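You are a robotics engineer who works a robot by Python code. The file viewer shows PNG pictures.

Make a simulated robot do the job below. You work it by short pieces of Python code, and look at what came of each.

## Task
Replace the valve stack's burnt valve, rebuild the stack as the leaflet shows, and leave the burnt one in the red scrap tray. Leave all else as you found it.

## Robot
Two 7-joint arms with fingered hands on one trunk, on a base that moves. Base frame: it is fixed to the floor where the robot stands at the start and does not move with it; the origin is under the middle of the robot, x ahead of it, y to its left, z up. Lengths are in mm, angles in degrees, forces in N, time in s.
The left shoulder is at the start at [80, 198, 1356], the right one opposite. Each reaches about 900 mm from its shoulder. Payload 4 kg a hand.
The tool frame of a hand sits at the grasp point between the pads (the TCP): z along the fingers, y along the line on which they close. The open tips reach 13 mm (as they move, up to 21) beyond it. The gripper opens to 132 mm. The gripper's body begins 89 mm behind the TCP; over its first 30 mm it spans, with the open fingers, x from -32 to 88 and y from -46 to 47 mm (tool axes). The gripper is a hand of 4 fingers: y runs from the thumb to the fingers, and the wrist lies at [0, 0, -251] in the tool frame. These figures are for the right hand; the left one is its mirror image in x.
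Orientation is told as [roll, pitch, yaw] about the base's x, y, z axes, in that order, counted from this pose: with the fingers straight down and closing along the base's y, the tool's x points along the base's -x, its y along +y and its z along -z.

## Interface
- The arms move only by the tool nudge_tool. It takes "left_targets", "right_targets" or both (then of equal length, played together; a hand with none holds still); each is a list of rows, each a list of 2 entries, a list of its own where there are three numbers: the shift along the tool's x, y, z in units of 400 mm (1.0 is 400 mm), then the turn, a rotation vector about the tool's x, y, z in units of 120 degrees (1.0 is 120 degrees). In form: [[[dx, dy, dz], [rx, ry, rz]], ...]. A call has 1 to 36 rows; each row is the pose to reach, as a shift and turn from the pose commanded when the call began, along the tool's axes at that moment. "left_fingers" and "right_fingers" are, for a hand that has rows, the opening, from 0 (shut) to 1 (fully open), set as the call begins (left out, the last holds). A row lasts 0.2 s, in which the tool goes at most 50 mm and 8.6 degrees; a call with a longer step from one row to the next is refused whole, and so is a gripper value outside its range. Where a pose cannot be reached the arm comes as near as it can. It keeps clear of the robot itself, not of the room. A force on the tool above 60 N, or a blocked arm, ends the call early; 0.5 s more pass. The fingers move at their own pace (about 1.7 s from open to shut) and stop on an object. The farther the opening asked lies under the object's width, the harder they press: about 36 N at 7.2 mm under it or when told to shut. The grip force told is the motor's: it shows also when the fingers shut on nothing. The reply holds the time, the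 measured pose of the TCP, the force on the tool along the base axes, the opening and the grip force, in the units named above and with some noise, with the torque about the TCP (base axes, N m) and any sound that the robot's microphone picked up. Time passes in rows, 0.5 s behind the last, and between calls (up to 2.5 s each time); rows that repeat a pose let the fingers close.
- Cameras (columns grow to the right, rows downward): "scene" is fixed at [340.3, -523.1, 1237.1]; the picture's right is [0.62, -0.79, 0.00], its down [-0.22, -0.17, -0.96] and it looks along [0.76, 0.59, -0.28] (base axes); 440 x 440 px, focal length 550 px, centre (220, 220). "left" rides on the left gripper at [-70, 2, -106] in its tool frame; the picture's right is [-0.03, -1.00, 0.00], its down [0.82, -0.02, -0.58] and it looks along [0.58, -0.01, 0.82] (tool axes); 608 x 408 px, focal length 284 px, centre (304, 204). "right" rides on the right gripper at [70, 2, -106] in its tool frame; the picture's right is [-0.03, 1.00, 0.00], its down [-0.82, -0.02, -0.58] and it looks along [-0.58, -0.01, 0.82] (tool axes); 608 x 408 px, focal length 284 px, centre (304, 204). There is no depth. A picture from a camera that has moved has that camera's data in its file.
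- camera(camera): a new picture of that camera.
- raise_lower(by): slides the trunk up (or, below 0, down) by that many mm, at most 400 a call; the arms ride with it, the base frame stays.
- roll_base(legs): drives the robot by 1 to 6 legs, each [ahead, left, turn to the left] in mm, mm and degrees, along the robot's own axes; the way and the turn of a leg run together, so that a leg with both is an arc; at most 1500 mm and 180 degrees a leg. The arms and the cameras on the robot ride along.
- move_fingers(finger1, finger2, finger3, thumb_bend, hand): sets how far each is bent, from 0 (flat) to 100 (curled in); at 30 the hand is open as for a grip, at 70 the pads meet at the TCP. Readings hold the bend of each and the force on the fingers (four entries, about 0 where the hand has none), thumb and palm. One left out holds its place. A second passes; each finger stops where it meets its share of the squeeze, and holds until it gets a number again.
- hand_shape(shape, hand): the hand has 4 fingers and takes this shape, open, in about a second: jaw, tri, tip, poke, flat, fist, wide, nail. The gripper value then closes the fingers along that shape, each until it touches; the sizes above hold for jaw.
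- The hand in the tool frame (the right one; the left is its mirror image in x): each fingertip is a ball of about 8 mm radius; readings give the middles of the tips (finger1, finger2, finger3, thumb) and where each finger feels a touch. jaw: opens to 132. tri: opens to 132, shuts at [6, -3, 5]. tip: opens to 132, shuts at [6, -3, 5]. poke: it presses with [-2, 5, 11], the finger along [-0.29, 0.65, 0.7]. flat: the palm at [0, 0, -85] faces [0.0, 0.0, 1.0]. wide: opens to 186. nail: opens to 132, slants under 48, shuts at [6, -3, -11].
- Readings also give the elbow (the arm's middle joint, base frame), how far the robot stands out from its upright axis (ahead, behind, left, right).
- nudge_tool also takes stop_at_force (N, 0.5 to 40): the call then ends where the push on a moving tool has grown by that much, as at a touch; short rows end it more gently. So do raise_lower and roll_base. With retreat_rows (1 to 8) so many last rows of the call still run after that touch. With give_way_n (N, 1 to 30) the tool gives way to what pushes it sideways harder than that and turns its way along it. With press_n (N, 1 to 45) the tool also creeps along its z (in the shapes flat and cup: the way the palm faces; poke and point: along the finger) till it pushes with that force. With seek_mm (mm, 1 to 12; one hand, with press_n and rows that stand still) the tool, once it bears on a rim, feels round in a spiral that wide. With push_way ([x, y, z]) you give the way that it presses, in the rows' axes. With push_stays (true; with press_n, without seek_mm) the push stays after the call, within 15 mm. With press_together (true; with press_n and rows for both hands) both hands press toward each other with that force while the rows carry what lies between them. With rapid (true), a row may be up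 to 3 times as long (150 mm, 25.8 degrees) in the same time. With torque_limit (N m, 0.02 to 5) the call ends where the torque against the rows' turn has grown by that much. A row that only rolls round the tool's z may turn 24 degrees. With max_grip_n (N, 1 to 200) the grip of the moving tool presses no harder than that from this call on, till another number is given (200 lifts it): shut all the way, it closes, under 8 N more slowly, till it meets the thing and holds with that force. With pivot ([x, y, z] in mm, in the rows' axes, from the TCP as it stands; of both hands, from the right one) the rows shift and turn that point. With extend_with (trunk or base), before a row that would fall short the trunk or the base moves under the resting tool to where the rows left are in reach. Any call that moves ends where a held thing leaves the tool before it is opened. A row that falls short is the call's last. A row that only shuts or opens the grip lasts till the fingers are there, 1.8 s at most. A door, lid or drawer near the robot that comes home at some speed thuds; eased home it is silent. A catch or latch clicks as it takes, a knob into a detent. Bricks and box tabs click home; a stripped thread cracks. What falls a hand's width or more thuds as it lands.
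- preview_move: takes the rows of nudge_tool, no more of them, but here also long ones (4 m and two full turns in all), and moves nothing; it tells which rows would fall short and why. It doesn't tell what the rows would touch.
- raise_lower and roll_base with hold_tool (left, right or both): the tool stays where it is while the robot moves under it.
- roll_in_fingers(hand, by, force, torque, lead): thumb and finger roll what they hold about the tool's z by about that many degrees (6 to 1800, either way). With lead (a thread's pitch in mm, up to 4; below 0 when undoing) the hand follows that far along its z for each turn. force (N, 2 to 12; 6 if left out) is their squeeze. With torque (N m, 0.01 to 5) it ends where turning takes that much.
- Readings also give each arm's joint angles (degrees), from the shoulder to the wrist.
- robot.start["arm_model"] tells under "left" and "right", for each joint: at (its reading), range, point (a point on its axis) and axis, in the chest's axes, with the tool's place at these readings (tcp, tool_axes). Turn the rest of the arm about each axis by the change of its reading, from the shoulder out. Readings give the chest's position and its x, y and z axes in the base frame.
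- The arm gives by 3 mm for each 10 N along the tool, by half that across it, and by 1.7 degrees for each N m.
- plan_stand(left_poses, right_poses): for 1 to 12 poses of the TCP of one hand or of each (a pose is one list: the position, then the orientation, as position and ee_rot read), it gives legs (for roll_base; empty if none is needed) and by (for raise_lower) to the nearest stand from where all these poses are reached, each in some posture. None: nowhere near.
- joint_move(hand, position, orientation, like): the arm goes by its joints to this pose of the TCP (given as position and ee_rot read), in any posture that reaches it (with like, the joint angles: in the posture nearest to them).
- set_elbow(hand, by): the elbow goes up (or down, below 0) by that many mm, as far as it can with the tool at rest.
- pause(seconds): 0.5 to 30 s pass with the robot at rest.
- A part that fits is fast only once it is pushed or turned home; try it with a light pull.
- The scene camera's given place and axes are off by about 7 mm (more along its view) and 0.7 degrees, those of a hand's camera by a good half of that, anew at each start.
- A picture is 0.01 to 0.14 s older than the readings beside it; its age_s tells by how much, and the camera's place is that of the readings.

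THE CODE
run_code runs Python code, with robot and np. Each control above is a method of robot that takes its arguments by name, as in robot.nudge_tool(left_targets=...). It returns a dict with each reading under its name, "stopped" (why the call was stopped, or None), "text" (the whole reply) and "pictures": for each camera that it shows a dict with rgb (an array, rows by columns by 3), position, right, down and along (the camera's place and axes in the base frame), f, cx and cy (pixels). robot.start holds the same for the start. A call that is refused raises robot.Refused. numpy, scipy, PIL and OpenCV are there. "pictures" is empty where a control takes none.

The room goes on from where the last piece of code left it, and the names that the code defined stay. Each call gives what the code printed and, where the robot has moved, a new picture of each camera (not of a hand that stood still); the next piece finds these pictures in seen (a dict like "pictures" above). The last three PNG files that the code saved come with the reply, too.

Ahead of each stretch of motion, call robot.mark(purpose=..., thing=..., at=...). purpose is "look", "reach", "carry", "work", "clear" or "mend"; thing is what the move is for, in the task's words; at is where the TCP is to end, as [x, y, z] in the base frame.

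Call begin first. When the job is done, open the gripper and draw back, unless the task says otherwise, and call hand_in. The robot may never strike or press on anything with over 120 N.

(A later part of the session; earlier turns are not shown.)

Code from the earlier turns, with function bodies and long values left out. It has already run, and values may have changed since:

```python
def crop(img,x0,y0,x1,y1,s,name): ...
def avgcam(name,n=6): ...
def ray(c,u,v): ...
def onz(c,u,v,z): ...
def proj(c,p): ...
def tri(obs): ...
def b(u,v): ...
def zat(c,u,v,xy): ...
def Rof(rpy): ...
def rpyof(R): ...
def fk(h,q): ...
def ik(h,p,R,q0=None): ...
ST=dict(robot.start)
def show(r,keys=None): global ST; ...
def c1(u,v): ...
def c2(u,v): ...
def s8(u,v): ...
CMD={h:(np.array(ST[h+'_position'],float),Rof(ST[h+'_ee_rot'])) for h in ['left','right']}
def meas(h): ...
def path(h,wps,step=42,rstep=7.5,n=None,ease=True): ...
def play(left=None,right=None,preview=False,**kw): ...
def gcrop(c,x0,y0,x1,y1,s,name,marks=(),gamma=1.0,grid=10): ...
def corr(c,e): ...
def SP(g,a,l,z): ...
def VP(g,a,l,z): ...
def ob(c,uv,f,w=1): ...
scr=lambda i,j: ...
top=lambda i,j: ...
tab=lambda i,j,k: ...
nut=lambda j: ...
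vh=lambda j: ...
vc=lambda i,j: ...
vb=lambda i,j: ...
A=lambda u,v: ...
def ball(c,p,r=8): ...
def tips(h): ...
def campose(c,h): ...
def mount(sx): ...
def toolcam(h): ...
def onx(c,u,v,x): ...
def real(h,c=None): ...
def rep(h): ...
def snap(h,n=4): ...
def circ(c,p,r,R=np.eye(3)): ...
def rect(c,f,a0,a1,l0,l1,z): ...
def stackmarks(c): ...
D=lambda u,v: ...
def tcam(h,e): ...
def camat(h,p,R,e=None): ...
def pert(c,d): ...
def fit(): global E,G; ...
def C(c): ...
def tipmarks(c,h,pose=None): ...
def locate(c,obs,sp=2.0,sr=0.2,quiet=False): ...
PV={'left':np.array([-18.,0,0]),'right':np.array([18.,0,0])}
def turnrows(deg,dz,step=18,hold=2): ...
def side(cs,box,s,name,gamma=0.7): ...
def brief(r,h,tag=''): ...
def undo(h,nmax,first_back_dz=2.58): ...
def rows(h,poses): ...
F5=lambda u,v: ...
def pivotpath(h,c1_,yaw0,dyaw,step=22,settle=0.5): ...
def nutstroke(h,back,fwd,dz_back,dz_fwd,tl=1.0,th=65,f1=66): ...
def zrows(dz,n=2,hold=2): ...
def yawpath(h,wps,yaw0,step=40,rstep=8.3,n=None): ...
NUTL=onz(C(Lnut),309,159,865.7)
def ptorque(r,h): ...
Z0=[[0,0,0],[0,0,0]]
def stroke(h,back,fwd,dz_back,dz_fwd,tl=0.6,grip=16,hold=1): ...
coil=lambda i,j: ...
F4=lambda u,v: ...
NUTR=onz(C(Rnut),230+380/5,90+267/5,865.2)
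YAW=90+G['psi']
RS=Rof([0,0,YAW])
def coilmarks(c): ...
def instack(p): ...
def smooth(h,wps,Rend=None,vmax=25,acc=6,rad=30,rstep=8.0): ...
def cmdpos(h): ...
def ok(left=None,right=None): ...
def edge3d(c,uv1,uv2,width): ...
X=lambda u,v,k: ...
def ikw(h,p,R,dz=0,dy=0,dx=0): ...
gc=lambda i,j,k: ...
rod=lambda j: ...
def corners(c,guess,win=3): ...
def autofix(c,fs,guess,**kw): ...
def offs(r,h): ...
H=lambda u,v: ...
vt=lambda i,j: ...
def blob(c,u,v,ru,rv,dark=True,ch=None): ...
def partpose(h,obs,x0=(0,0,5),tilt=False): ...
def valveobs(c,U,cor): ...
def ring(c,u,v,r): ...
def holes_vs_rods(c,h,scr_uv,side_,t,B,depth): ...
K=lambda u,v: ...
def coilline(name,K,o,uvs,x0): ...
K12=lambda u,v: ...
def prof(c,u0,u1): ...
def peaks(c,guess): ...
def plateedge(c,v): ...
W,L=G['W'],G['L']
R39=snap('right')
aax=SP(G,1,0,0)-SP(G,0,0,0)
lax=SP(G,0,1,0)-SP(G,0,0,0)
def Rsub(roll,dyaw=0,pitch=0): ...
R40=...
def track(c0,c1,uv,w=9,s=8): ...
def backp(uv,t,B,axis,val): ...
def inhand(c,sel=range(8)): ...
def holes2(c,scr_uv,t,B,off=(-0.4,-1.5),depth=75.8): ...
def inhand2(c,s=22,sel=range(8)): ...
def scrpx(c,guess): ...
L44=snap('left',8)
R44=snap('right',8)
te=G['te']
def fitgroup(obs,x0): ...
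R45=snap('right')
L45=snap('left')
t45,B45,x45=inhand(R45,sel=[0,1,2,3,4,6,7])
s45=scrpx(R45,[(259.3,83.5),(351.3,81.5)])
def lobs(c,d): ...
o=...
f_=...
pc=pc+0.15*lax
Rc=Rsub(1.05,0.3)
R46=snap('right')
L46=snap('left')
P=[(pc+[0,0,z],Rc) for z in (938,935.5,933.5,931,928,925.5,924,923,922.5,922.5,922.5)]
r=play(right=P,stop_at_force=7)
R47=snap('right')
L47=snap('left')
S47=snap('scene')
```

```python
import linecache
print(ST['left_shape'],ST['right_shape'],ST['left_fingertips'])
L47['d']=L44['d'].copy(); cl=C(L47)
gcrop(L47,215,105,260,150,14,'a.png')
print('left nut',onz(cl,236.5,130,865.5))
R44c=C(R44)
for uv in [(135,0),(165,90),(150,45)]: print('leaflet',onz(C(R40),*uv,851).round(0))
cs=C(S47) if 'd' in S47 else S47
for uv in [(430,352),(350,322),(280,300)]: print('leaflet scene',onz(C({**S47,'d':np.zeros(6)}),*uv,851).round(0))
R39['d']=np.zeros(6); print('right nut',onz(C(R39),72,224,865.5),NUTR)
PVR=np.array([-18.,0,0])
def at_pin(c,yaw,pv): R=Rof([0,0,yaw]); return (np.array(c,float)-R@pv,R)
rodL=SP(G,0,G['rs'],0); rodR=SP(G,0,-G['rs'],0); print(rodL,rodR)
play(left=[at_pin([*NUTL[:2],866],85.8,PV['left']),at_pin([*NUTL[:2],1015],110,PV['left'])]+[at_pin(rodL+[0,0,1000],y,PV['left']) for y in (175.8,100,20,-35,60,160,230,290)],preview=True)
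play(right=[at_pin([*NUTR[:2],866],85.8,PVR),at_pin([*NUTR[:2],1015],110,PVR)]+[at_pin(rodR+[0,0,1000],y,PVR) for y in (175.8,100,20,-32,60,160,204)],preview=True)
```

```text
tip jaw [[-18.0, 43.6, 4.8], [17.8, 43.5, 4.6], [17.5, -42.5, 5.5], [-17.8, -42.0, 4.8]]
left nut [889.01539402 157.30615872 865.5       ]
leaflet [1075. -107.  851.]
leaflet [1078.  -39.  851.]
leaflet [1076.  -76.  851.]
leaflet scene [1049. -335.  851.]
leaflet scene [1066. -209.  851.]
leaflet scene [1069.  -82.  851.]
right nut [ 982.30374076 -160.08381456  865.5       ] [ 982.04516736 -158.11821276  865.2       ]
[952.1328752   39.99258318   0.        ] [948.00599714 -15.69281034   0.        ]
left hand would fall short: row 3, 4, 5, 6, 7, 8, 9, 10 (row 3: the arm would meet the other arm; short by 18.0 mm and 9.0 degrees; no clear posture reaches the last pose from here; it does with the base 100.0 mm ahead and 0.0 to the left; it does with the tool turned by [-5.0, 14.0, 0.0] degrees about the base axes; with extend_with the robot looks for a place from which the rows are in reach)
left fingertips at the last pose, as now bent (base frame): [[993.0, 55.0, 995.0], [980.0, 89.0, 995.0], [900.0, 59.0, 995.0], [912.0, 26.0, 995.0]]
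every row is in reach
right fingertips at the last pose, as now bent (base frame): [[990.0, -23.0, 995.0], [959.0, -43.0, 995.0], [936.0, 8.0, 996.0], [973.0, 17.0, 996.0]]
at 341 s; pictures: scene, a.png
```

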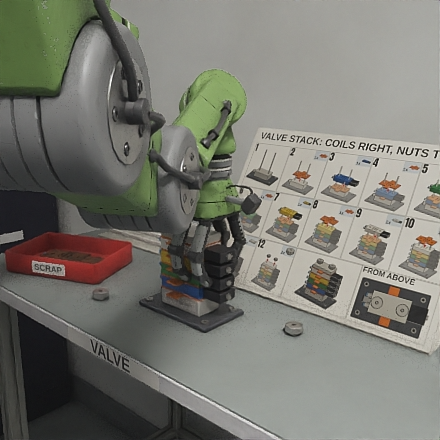

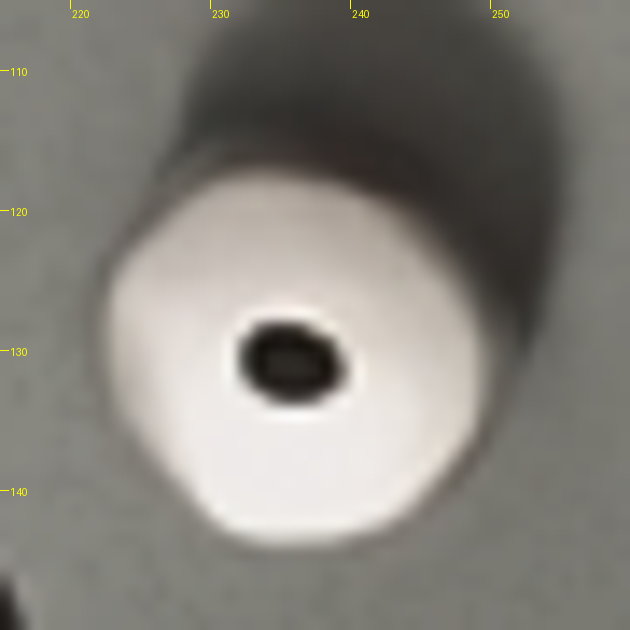

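```python
NL=onz(cl,235.7,131,865.5); NRt=np.array([982.2,-159.3,865.5]); print(NL)
robot.mark(purpose="clear",thing="valve stack",at=[943,-105,926])
r=play(right=[CMD['right']],right_fingers=68/132,max_grip_n=200)
print(r['right_fingertips'],r.get('right_touch'))
if r.get('right_touch') is None or all(t is None for t in r['right_touch']):
    PV['right']=PVR.copy()
    tr=at_pin([*NRt[:2],886],YAW,PV['right']); tl=at_pin([*NL[:2],886],YAW,PV['left'])
    robot.mark(purpose="reach",thing="the two nuts",at=at_pin([*NRt[:2],866],YAW,PV['right'])[0].round(0).tolist())
    p0=CMD['right'][0]
    pr=smooth('right',[p0-85*lax+[0,0,3],tr[0]+[0,0,14],tr[0]],tr[1],vmax=28,acc=7,rad=25)
    pl=smooth('left',[tl[0]+[6,6,50],tl[0]],tl[1],vmax=28,acc=7,rad=30)
    print(len(pr),len(pl))
    if ok(pl,pr):
        r=play(pl+[pl[-1]],pr+[pr[-1]]*2,left_fingers=52/132)
        R48=snap('right'); L48=snap('left'); gcrop(R48,220,90,390,290,4.5,'a.png'); gcrop(L48,220,90,390,290,4.5,'b.png')
        S48=snap('scene'); gcrop(S48,135,195,265,340,6.5,'c.png',gamma=0.8)
```

```text
[888.10390033 156.39425781 865.5       ]
stopped: None
right [949.1, -26.9, 922.7] [0.2, -1.1, 86.0] F [-0.1, 0.4, 0.3] T [-0.01, -0.03, -0.01] w 68.1 grip 0.0 [0.0, 0.0, 0.0, 0.0, 0.1, 0.1]
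t: 342.9 | right joints allow a turn about the tool's z of: [190.0, -160.0]
right err [-1.1 -1.1  0.2]
[[18.2, 42.2, 5.0], [-18.0, 43.3, 5.7], [-17.3, -42.9, 4.4], [19.1, -42.5, 4.7]] None
10 9
stopped: None
left [888.1, 139.5, 886.6] [0.0, -0.1, 85.9] F [-0.3, -0.1, -0.5] T [0.01, -0.04, 0.01] w 51.4 grip 0.1 [0.0, 0.1, 0.1, 0.0, 0.0, 0.0]
right [979.9, -179.1, 887.7] [-0.1, 0.1, 85.6] F [0.7, 0.5, 0.4] T [0.0, -0.01, 0.01] w 68.0 grip 0.1 [0.0, 0.0, 0.1, 0.0, 0.0, 0.0]
t: 346.1 | left joints allow a turn about the tool's z of: [130.0, -240.0] | right joints allow a turn about the tool's z of: [210.0, -150.0]
left err [1.3 1.1 0.6]
right err [-1.  -1.8  1.7]
at 346 s; pictures: scene, right, left, a.png, b.png, c.png
```

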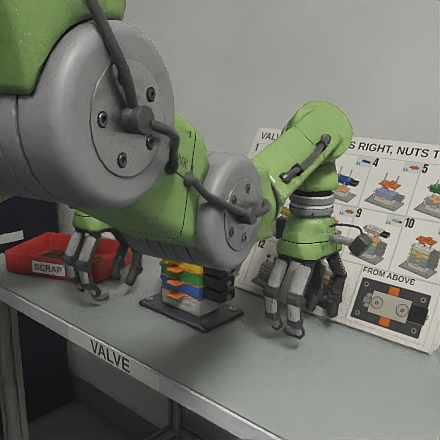

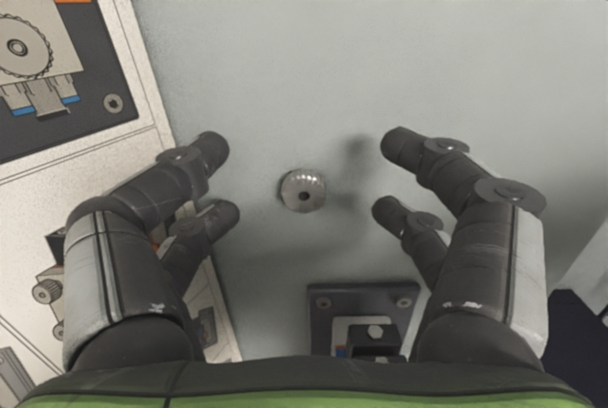

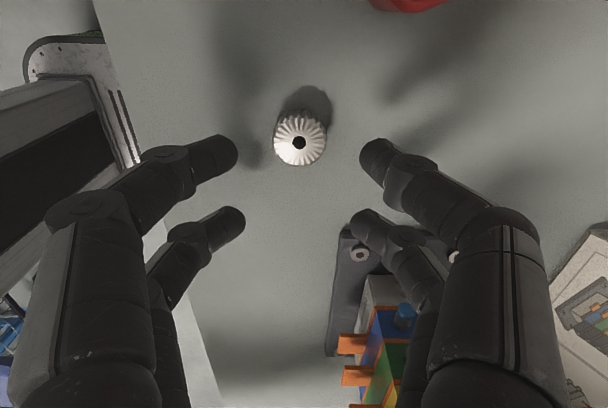

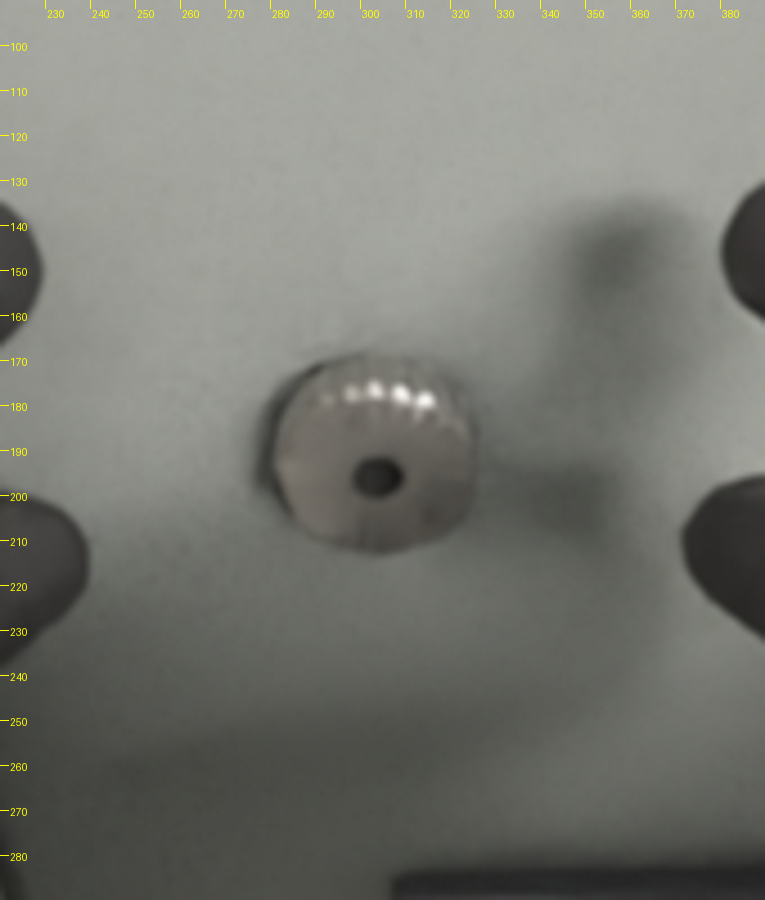

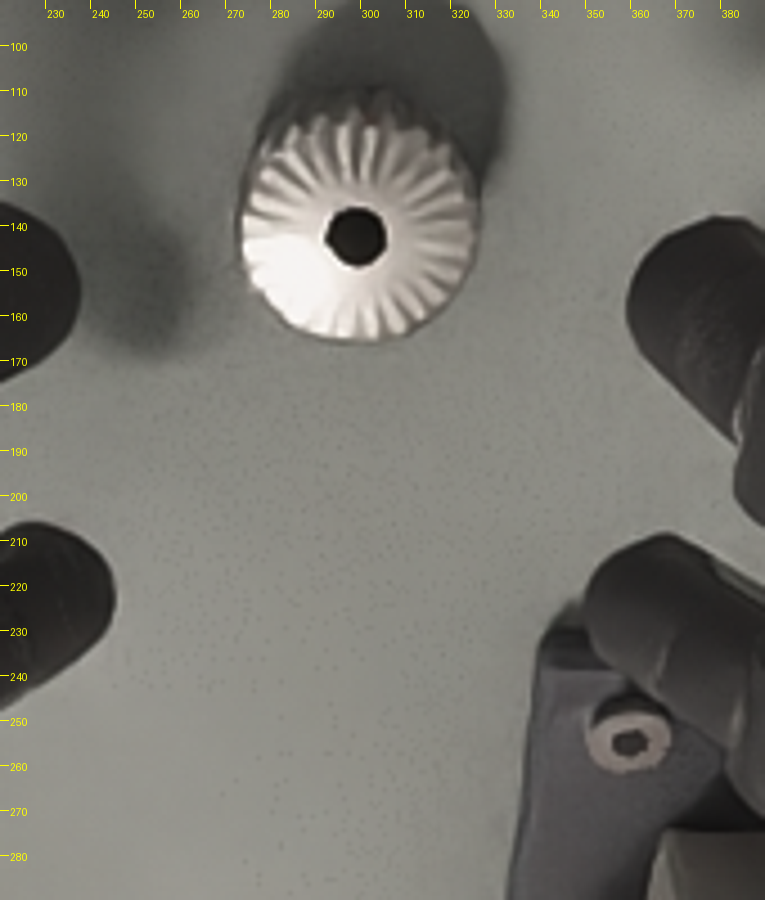

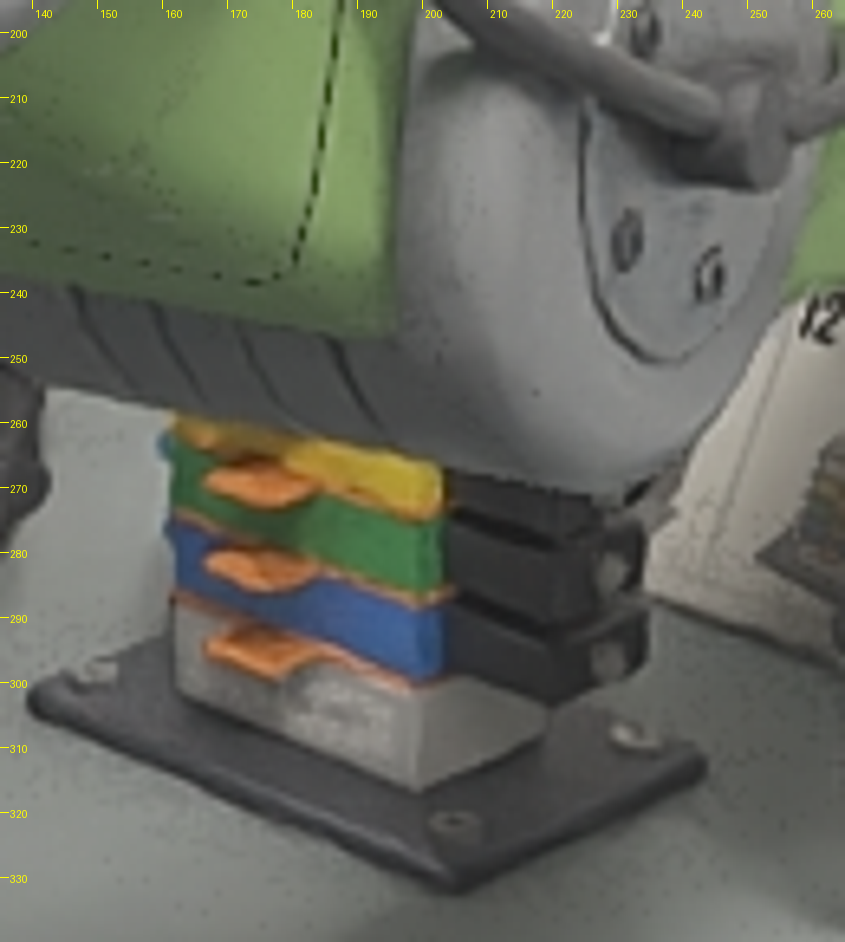

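```python
def intool(h,uv,z):
    tc=toolcam(h); d=tc['along']+tc['right']*(uv[0]-tc['cx'])/tc['f']+tc['down']*(uv[1]-tc['cy'])/tc['f']
    return tc['position']+d*(z-tc['position'][2])/d[2]
R48['d']=np.zeros(6)
pr_,Rr_=locate(R48,[((323.5,303),SP(G,32,-62,G['zs'])),((403.5,301.7),SP(G,-32,-62,G['zs']))],sp=2,sr=0.1)
L48['d']=np.zeros(6); pl_,Rl_=real('left',L48); print(pl_,real('right',R48)[0])
gcrop(R48,300,275,425,345,7,'a.png')
nr=intool('right',(303.9,196),887.0-865.5); nl=intool('left',(299.3,142.5),886.3-865.5); print(nr,nl)
tcl=toolcam('left'); tcr=toolcam('right')
# size check: the head is 26 wide
for h,n_,w in (('left',nl,(272.5,326.7)),('right',nr,(280.5,326))):
    t_=toolcam(h); print(h,[proj(t_,n_+[0,s*13,2]).round(1) for s in (-1,1)],w)
    print('  tips',[proj(t_,np.array(q)).round(1) for q in ST[h+'_fingertips']])
```

```text
locate right [ 979.7 -177.9  888.3] [-0.1   0.02 85.71] d [ 0.02  0.04  1.42  0.01  0.   -0.  ] res [-0.1 -0.   0.1  0. ]
[889.18263378 138.0753647  887.78386432] [ 979.72789321 -177.89336226  886.87221443]
[-17.6863544   -0.48472812  21.5       ] [-17.31478446   0.28682096  20.8       ]
left [array([326.9, 141.5]), array([271.7, 140.2])] (272.5, 326.7)
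  tips [array([215.7, 154.7]), array([228.5, 220.8]), array([367.4, 224.5]), array([381.3, 157.8])]
right [array([281.3, 194.6]), array([326.6, 193.5])] (280.5, 326)
  tips [array([397.3, 147.2]), array([384.7, 210. ]), array([222.4, 215.6]), array([207.4, 150.8])]
at 346 s; pictures: a.png
```

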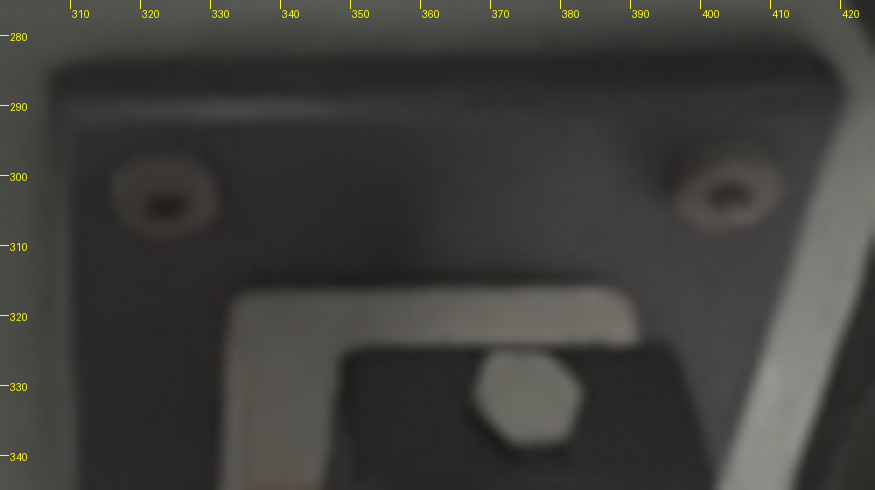

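```python
def rel(h,d): p,R=CMD[h]; return p+R@np.array(d,float)
pr=smooth('right',[rel('right',(-0.4,-1.5,21.8))],vmax=5,acc=2.5)
pl=smooth('left',[rel('left',(1.0,0.3,20.8))],vmax=5,acc=2.5)
r=play(pl+[pl[-1]],pr+[pr[-1]],left_fingers=44/132,right_fingers=44/132,stop_at_force=4)
print(r.get('left_touch'),r.get('right_touch'))
R49=snap('right'); L49=snap('left'); gcrop(R49,230,110,380,270,5,'a.png'); gcrop(L49,230,110,380,270,5,'b.png')
```

```text
stopped: None
left [886.1, 139.2, 865.0] [0.0, 0.0, 85.9] F [0.2, -0.5, -0.6] T [-0.03, -0.02, 0.0] w 43.4 grip 0.0 [0.0, 0.1, 0.1, 0.0, 0.0, 0.1]
right [982.1, -178.3, 865.1] [-0.1, 0.1, 85.6] F [0.7, -0.8, 0.4] T [-0.03, 0.0, 0.0] w 44.2 grip 0.1 [0.0, 0.1, 0.0, 0.0, 0.0, 0.1]
t: 347.7 | left joints allow a turn about the tool's z of: [130.0, -230.0] | right joints allow a turn about the tool's z of: [200.0, -150.0]
left err [-0.3  1.7 -0.2]
right err [-0.3 -1.3  0.9]
None None
at 348 s; pictures: scene, right, left, a.png, b.png
```

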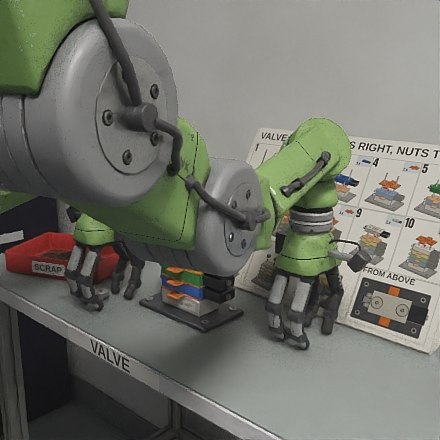

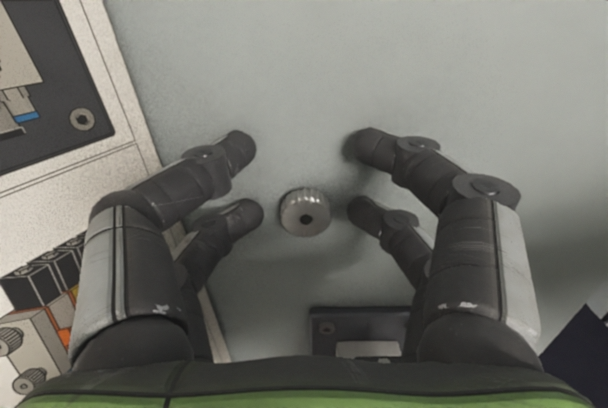

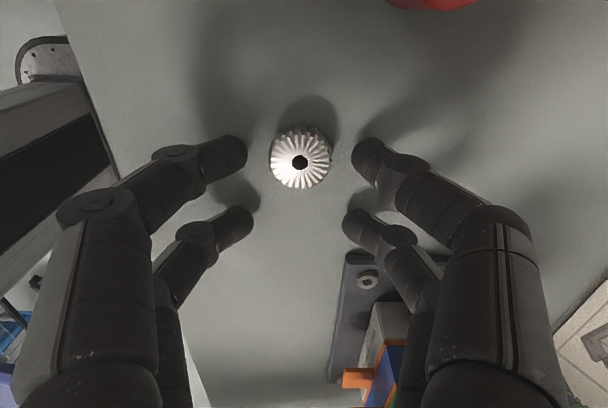

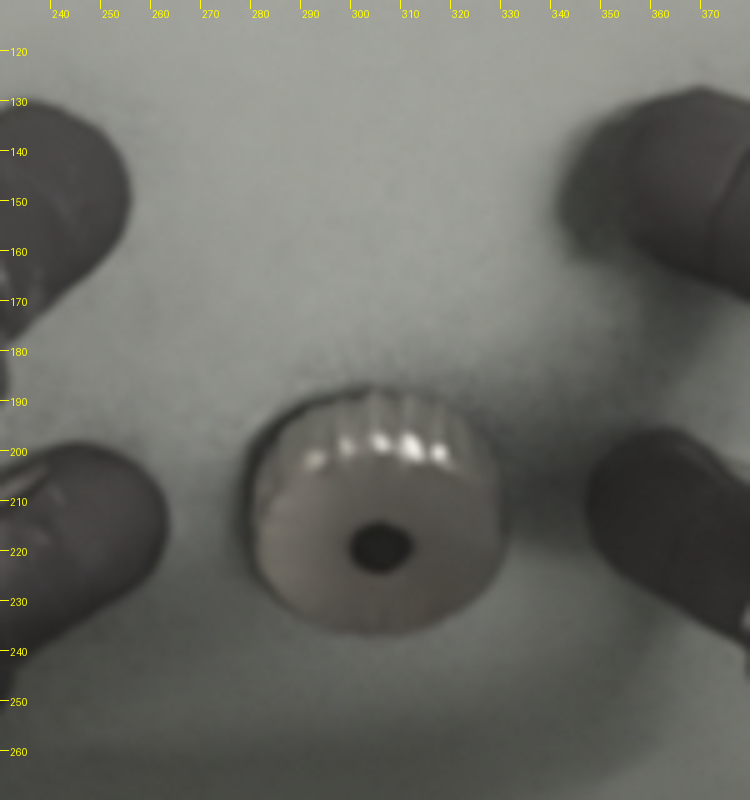

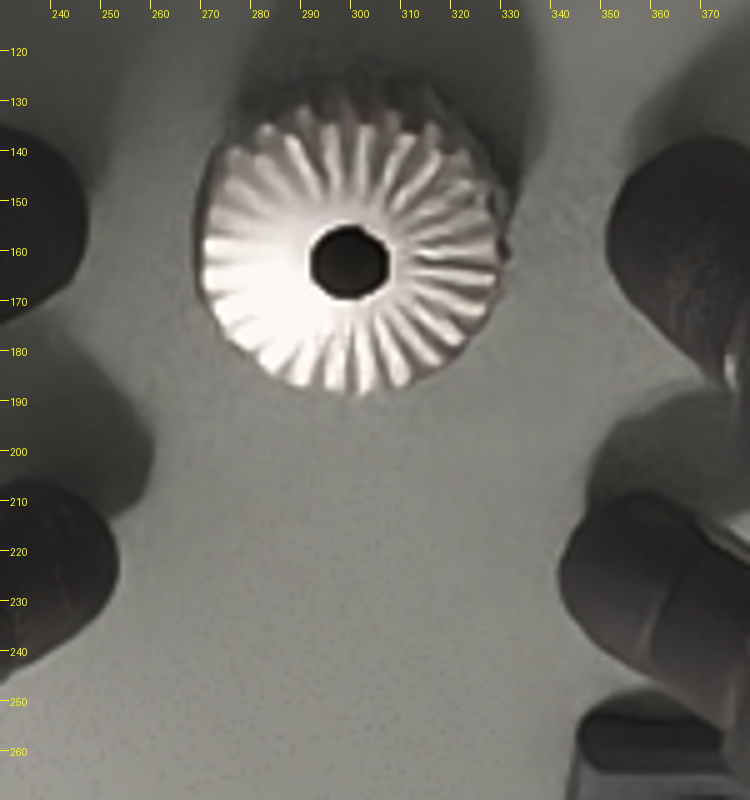

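```python
print(intool('right',(306,219.4),-0.3),intool('left',(299.9,162.3),0))
r=robot.nudge_tool(left_targets=[Z0,Z0],right_targets=[Z0,Z0],left_fingers=0.05,right_fingers=0.05,max_grip_n=16); show(r)
for h in ('left','right'): print(r[h+'_fingertips'],r.get(h+'_touch'))
R50=snap('right'); L50=snap('left'); gcrop(R50,230,110,380,270,5,'a.png'); gcrop(L50,230,110,380,270,5,'b.png')
```

```text
[-17.33584386   0.65025461  -0.3       ] [-17.56902853  -0.19897043   0.        ]
stopped: None
left [886.0, 139.2, 864.9] [0.0, 0.0, 85.9] F [-0.1, -0.1, 0.0] T [-0.04, 0.01, -0.01] w 18.2 grip 16.4 [15.4, 0.0, 0.0, 0.1, 15.4, 0.0]
right [982.0, -178.4, 864.9] [-0.1, 0.1, 85.6] F [1.1, -0.8, -0.1] T [0.01, -0.01, -0.04] w 14.5 grip 16.8 [0.0, 15.2, 15.0, 0.1, 0.0, 0.1]
t: 353.1 | left joints allow a turn about the tool's z of: [130.0, -230.0] | right joints allow a turn about the tool's z of: [200.0, -150.0]
[[-17.9, 18.2, 4.7], [18.1, 4.4, 0.5], [18.4, -4.5, 0.1], [-17.7, -17.4, 5.6]] [[-17.7, 12.8, 5.2], None, None, [-17.7, -11.7, 5.7]]
[[18.7, 4.1, 1.3], [-18.1, 17.8, 5.1], [-17.9, -18.3, 4.8], [19.5, -6.7, 1.9]] [None, [-18.7, 12.2, 4.6], [-18.0, -13.4, 5.2], None]
at 356 s; pictures: scene, right, left, a.png, b.png
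```

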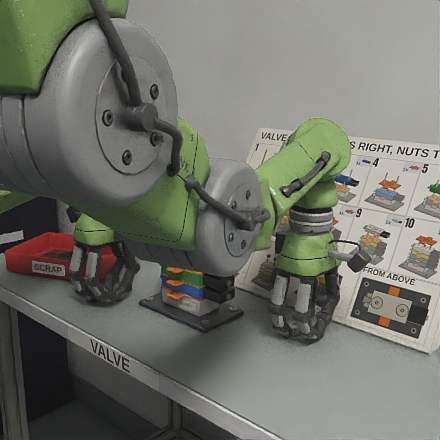

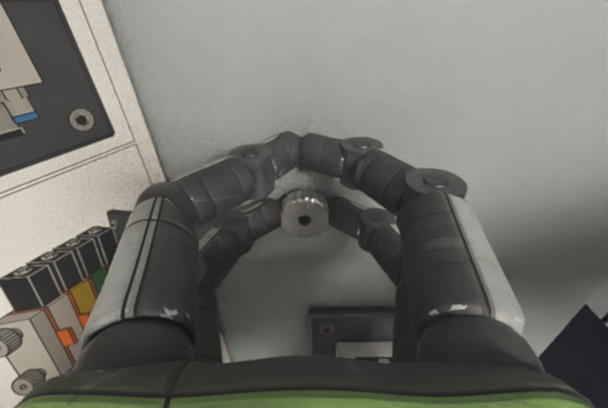

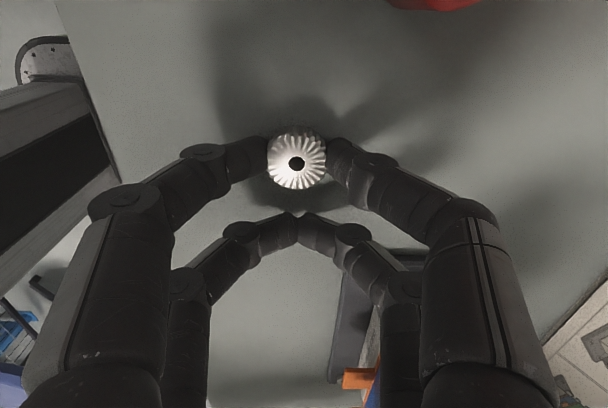

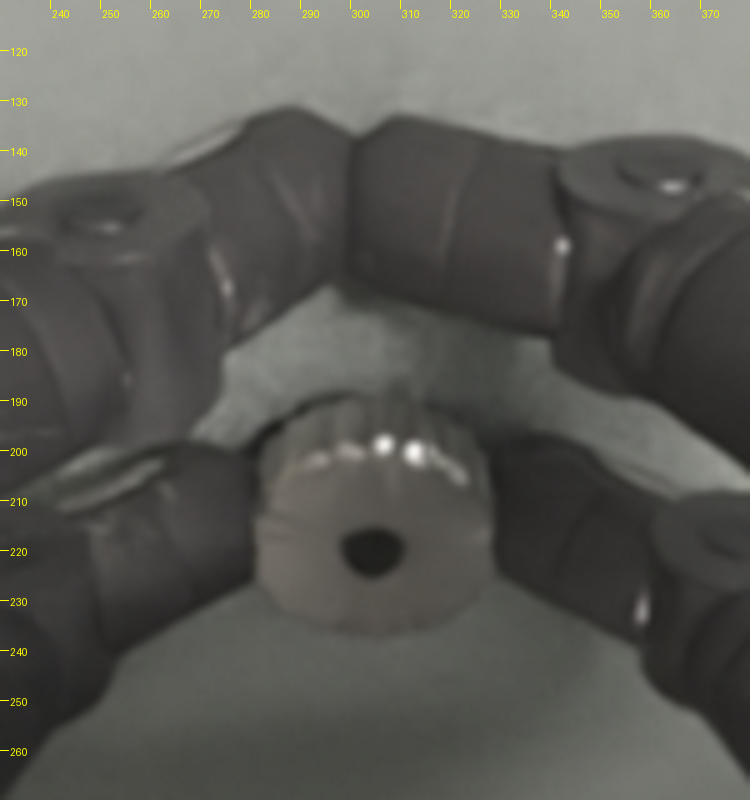

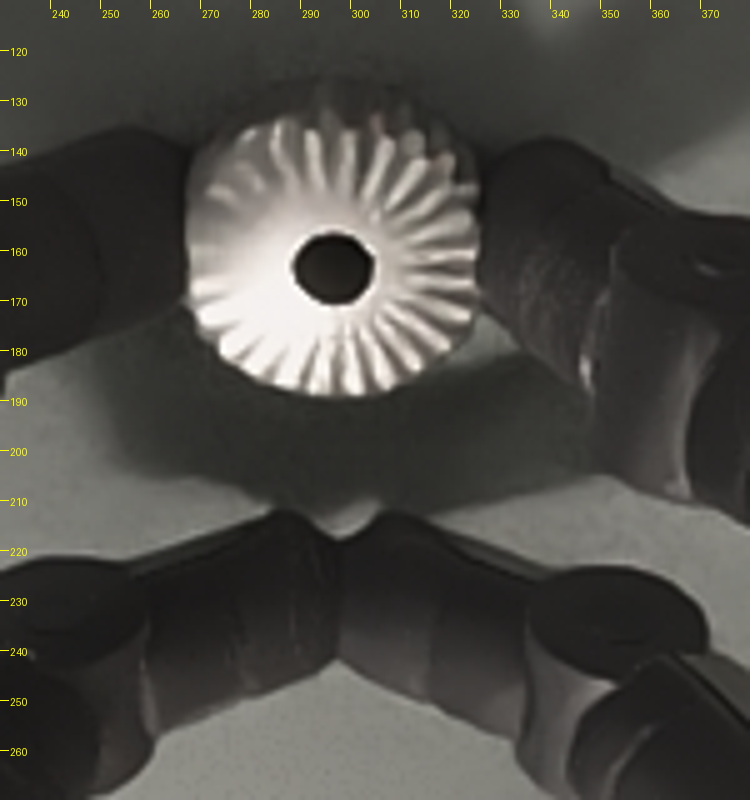

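```python
nutT={'left':intool('left',(296.7,163.7),-0.3),'right':intool('right',(304.4,220.3),-0.5)}; print(nutT)
Y0=YAW+90
hl=at_pin(rodL+[0,0,1010.5],Y0,nutT['left']*[1,1,0])
p0=CMD['left'][0]
pl=smooth('left',[p0+[0,0,60],[900,130,1005],hl[0]+[-12,14,16],hl[0]],hl[1],vmax=26,acc=6,rad=40)
p0=CMD['right'][0]
pr=smooth('right',[p0+[0,0,70],[945,-140,1045]],RS,vmax=22,acc=5,rad=50)
print(len(pl),len(pr),hl[0])
robot.mark(purpose="carry",thing="left nut",at=(hl[0]+[0,0,-8]).round(0).tolist())
if ok(pl,pr):
    r=play(pl+[pl[-1]]*2,pr)
    for h in ('left','right'): print(r[h+'_fingertips'],r.get(h+'_touch'))
    R51=snap('right',6); L51=snap('left',6); gcrop(R51,250,250,370,360,7,'a.png',gamma=0.75); gcrop(L51,130,60,480,330,3.2,'b.png',gamma=0.8)
```

```text
{'left': array([-17.05993577,   1.08620912,  -0.3       ]), 'right': array([-17.73313807,  -0.1689069 ,  -0.5       ])}
15 13 [ 969.2264327    39.81495731 1010.5       ]
stopped: None
left [971.1, 39.9, 1010.0] [0.0, -0.3, 175.6] F [0.0, 0.0, -0.3] T [0.03, 0.01, 0.01] w 17.0 grip 15.7 [14.9, 0.0, 0.1, 0.0, 14.9, 0.1]
right [944.6, -140.9, 1045.3] [-0.1, 0.1, 85.6] F [-0.5, 0.2, -0.8] T [-0.04, 0.02, -0.01] w 14.5 grip 15.9 [0.1, 15.1, 15.1, 0.1, 0.0, 0.1]
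t: 359.8 | left joints allow a turn about the tool's z of: [220.0, -140.0] | right joints allow a turn about the tool's z of: [220.0, -140.0]
left err [ 1.9  0.1 -0.5]
right err [-0.4 -0.9  0.3]
[[-17.9, 18.2, 4.7], [18.1, 4.4, 0.5], [18.4, -4.5, 0.1], [-17.7, -17.4, 5.6]] [[-17.9, 13.2, 5.4], None, None, [-17.8, -12.4, 4.9]]
[[18.7, 4.1, 1.3], [-18.1, 17.8, 5.1], [-17.9, -18.3, 4.8], [19.5, -6.7, 1.9]] [None, [-19.0, 12.0, 4.9], [-17.9, -13.7, 4.2], None]
at 363 s; pictures: scene, right, left, a.png, b.png
```

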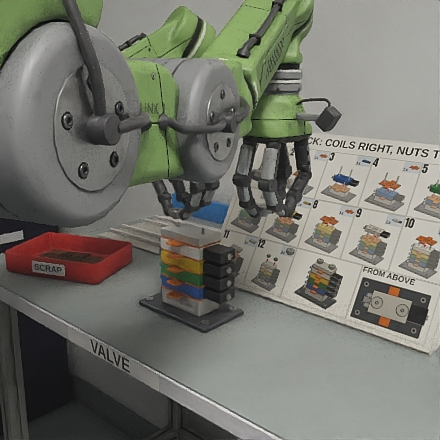

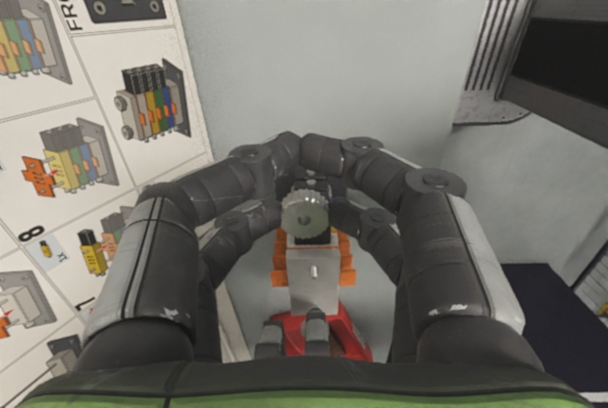

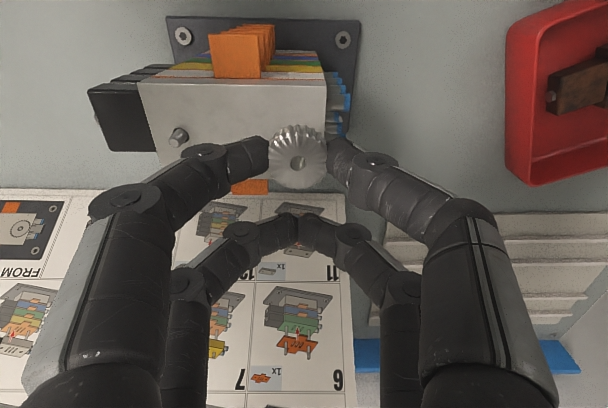

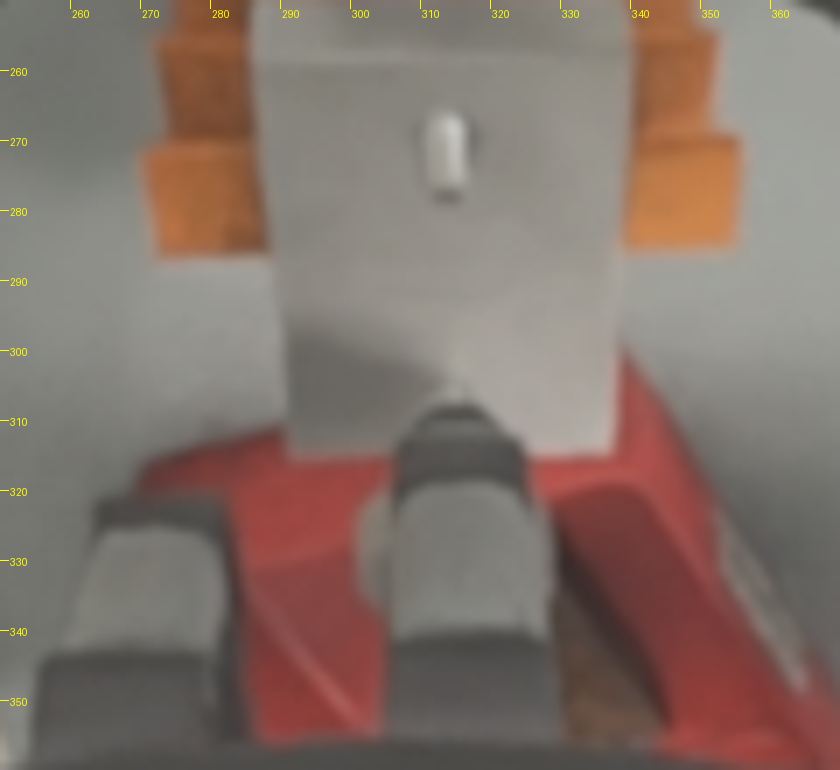

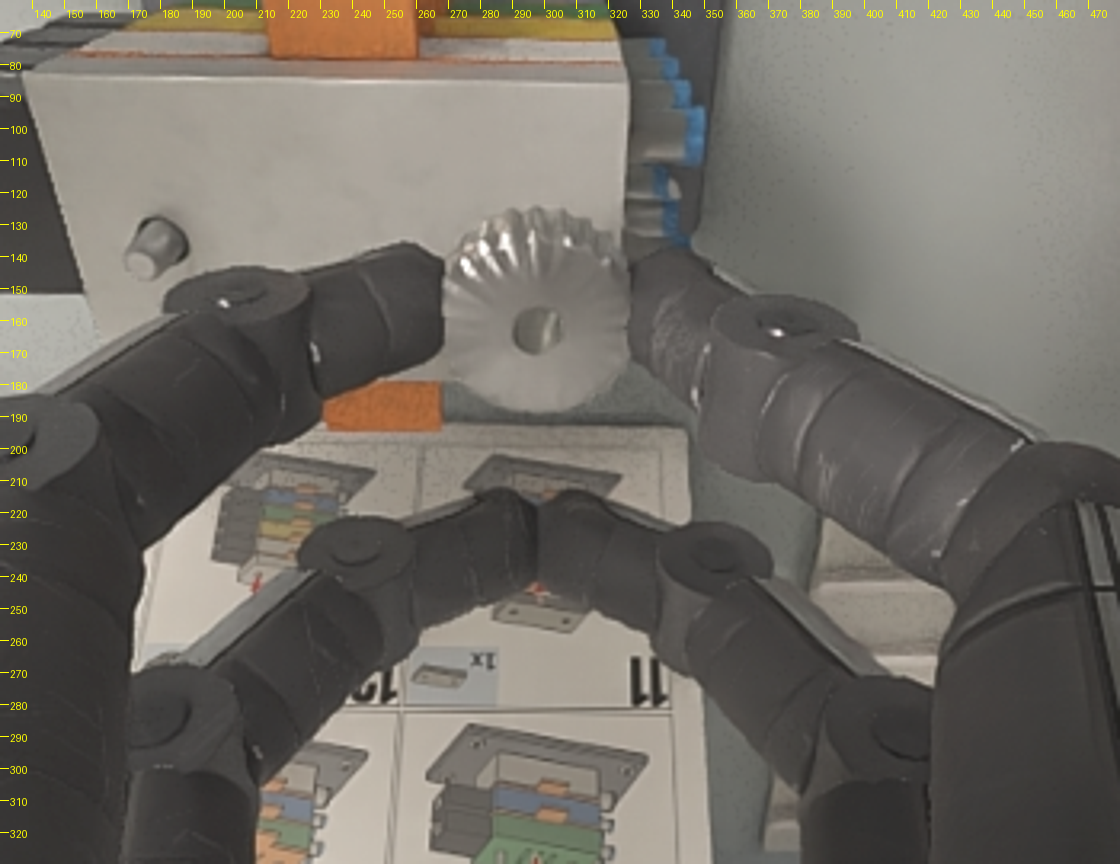

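```python
gcrop(L51,160,15,370,60,5.5,'a.png'); gcrop(L51,130,70,210,155,10,'b.png')
sl=scrpx(L51,[(183.5,36.5),(343.5,40)])
L51['d']=np.zeros(6)
o=[(sl[0],SP(G,-32,-62,G['zs'])),(sl[1],SP(G,-32,62,G['zs'])),((173.3,142.7),SP(G,0,-G['rs'],G['zr'])),((173.3,142.7),SP(G,0,-G['rs'],G['zr'])),((136.5,82.3),SP(G,-W,-L,G['zt'])),((326,86),SP(G,-W,L,G['zt']))]
p,R=locate(L51,o,sp=3,sr=0.2)
for z in (-0.3,-1.0,0.5):
    n_=intool('left',(297.5,163.2),z); print(z,n_.round(2),'nut bottom minus rod',(instack(p+R@(n_+[0,0,14.5]))-[0,G['rs'],G['zr']]).round(2))
R51['d']=np.zeros(6)
pr_,Rr_=locate(R51,[((313.7,277.8),SP(G,0,-G['rs'],G['zr'])),((285.5,259),SP(G,W,-L,G['zt'])),((341,258),SP(G,-W,-L,G['zt'])),((291,315.7),SP(G,W,L,G['zt'])),((337.5,315),SP(G,-W,L,G['zt']))],sp=3,sr=0.1)
for q in [SP(G,0,G['rs'],990),SP(G,0,G['rs'],984),SP(G,13,G['rs'],1006),SP(G,-13,G['rs'],1006)]: print(proj(C(R51),q))
gcrop(R51,290,295,340,350,16,'c.png',gamma=0.7)
```

```text
[[183.01  36.27]
 [343.15  40.34]]
locate left [ 969.2   41.2 1010.1] [  0.16  -0.34 175.43] d [-2.    0.23 -2.11 -0.18  0.12 -0.09] res [-0.4  0.2  0.  -0.2  0.4 -1.   0.4 -1.  -1.   0.7  0.3  1. ]
-0.3 [-17.29   0.76  -0.3 ] nut bottom minus rod [-0.44  1.8   5.92]
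-1.0 [-17.65   0.76  -1.  ] nut bottom minus rod [-0.8   1.81  6.62]
0.5 [-16.89   0.77   0.5 ] nut bottom minus rod [-0.04  1.79  5.12]
locate right [ 943.4 -138.1 1042.3] [-0.07  0.01 85.72] d [-0.14  2.99 -1.84  0.02 -0.    0.  ] res [-0.1 -1.4  0.3  0.3 -0.3  0.2  0.4  0.2 -0.3  0.2]
[314.29126476 314.26665076]
[314.13756773 308.89388509]
[300.86323242 329.75239641]
[328.6232718  329.36620551]
at 363 s; pictures: a.png, b.png, c.png
```

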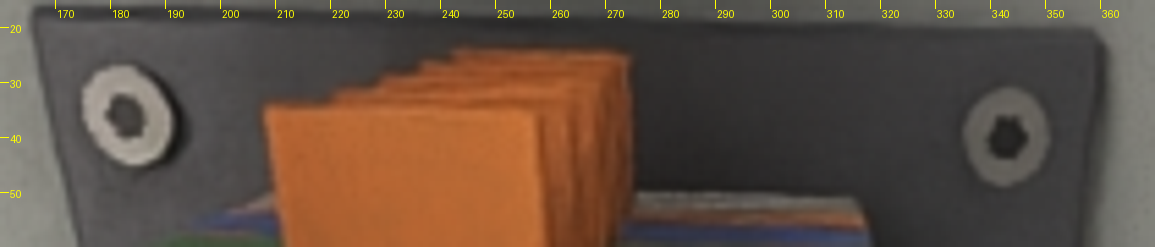

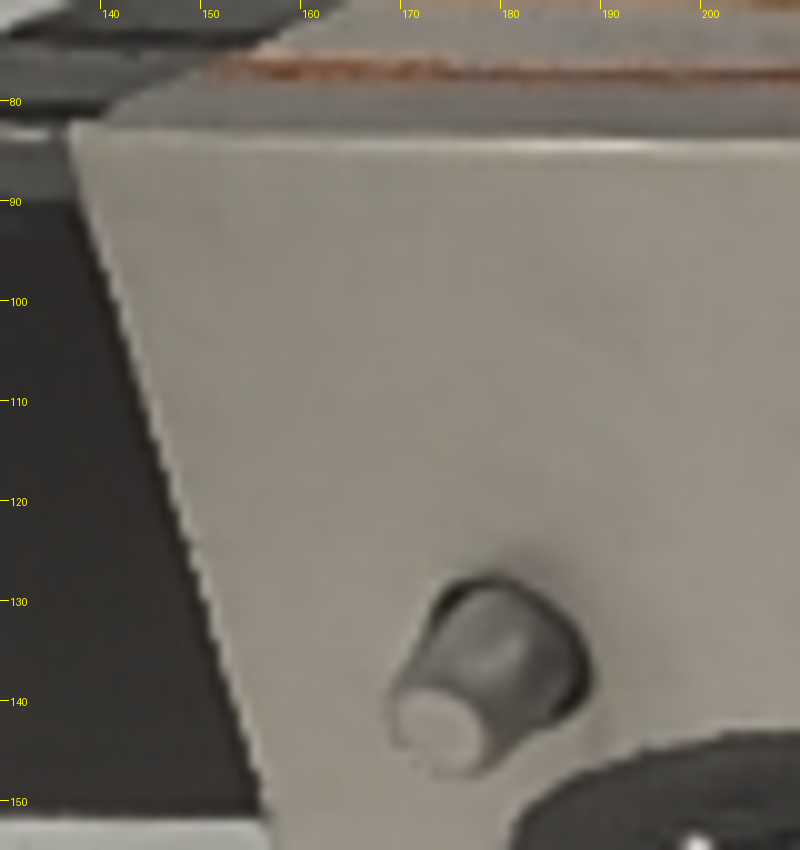

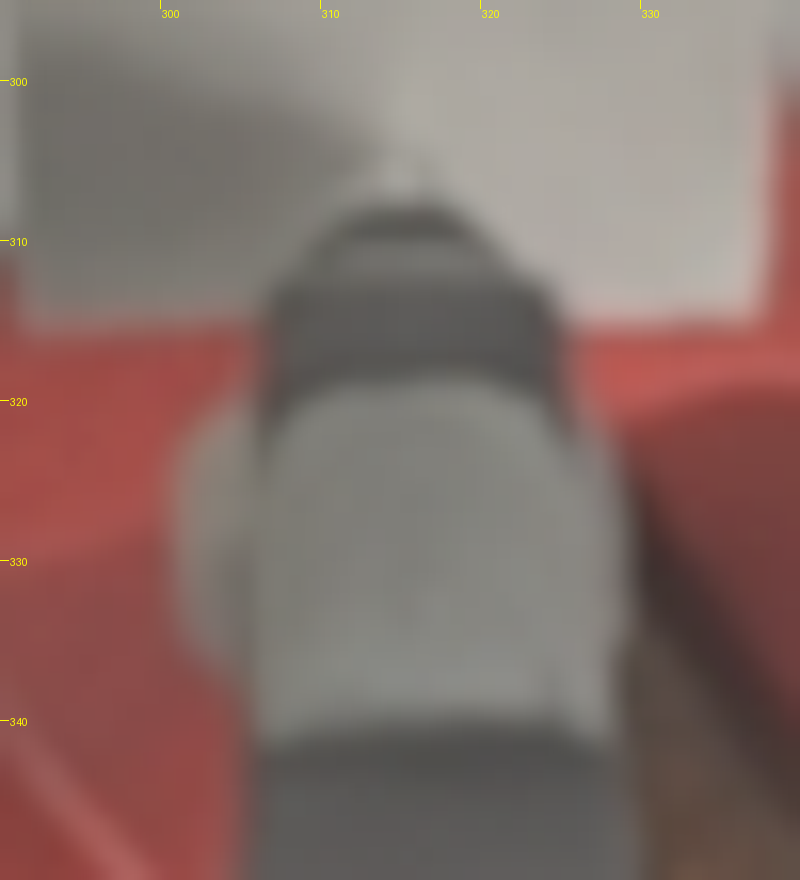

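```python
p0,R0=CMD['left']; p1=p0+0.35*aax-1.55*lax
r=play([(p1+[0,0,-2],R0),(p1+[0,0,-4],R0),(p1+[0,0,-4],R0)],stop_at_force=2)
def trackpts(c0,c1,pts,w=7,s=10):
    out=[]
    for uv in pts:
        q,v=track(c0,c1,uv,w,s); out.append(q)
        if v<0.85: print('weak',uv,v)
    return out
L52=snap('left',6); L52['d']=np.zeros(6)
base=[sl[0],sl[1],(174,143),(136.7,82.3),(326,86)]
PTS=[SP(G,-32,-62,G['zs']),SP(G,-32,62,G['zs']),SP(G,0,-G['rs'],G['zr']),SP(G,-W,-L,G['zt']),SP(G,-W,L,G['zt'])]
def leftfix(c):
    q=trackpts(L51,c,base); c['d']=np.zeros(6)
    p,R=locate(c,list(zip(q,PTS))+[(q[2],PTS[2])],sp=3,sr=0.2)
    hq,_=track(L51,c,(297.5,163.2),9,5); n_=intool('left',hq,-0.3)
    print(hq,'nut bottom minus rod',(instack(p+R@(n_+[0,0,14.5]))-[0,G['rs'],G['zr']]).round(2)); return p,R,n_
leftfix(L51); p,R,n_=leftfix(L52)
R52=snap('right',6); gcrop(R52,290,295,340,350,16,'c.png',gamma=0.7)
```

```text
stopped: None
left [970.2, 39.4, 1006.7] [0.0, -0.3, 175.6] F [0.4, -0.4, -0.2] T [0.0, -0.03, 0.02] w 17.0 grip 16.5 [14.8, 0.0, 0.0, 0.0, 15.0, 0.0]
t: 366.2 | left joints allow a turn about the tool's z of: [220.0, -140.0]
left err [0.7 1.2 0.2]
locate left [ 969.1   41.1 1010.4] [  0.12  -0.3  175.4 ] d [-2.13  0.1  -1.8  -0.13  0.08 -0.12] res [-0.3  0.3 -0.  -0.3  0.2 -1.2 -0.6  0.9  0.5  1.1  0.2 -1.2]
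[297.5 163.2] nut bottom minus rod [-0.56  1.68  6.21]
weak (174, 143) 0.7579686045646667
locate left [ 968.7   39.6 1005.9] [  0.14  -0.32 175.48] d [-3.08  0.83 -0.39 -0.17  0.12 -0.17] res [-0.5  0.2  0.1 -0.2  0.3 -1.6 -1.1  1.2  0.5  1.4  0.3 -1.6]
[297.83333333 163.2       ] nut bottom minus rod [-0.78  0.27  1.72]
at 370 s; pictures: scene, left, c.png
```

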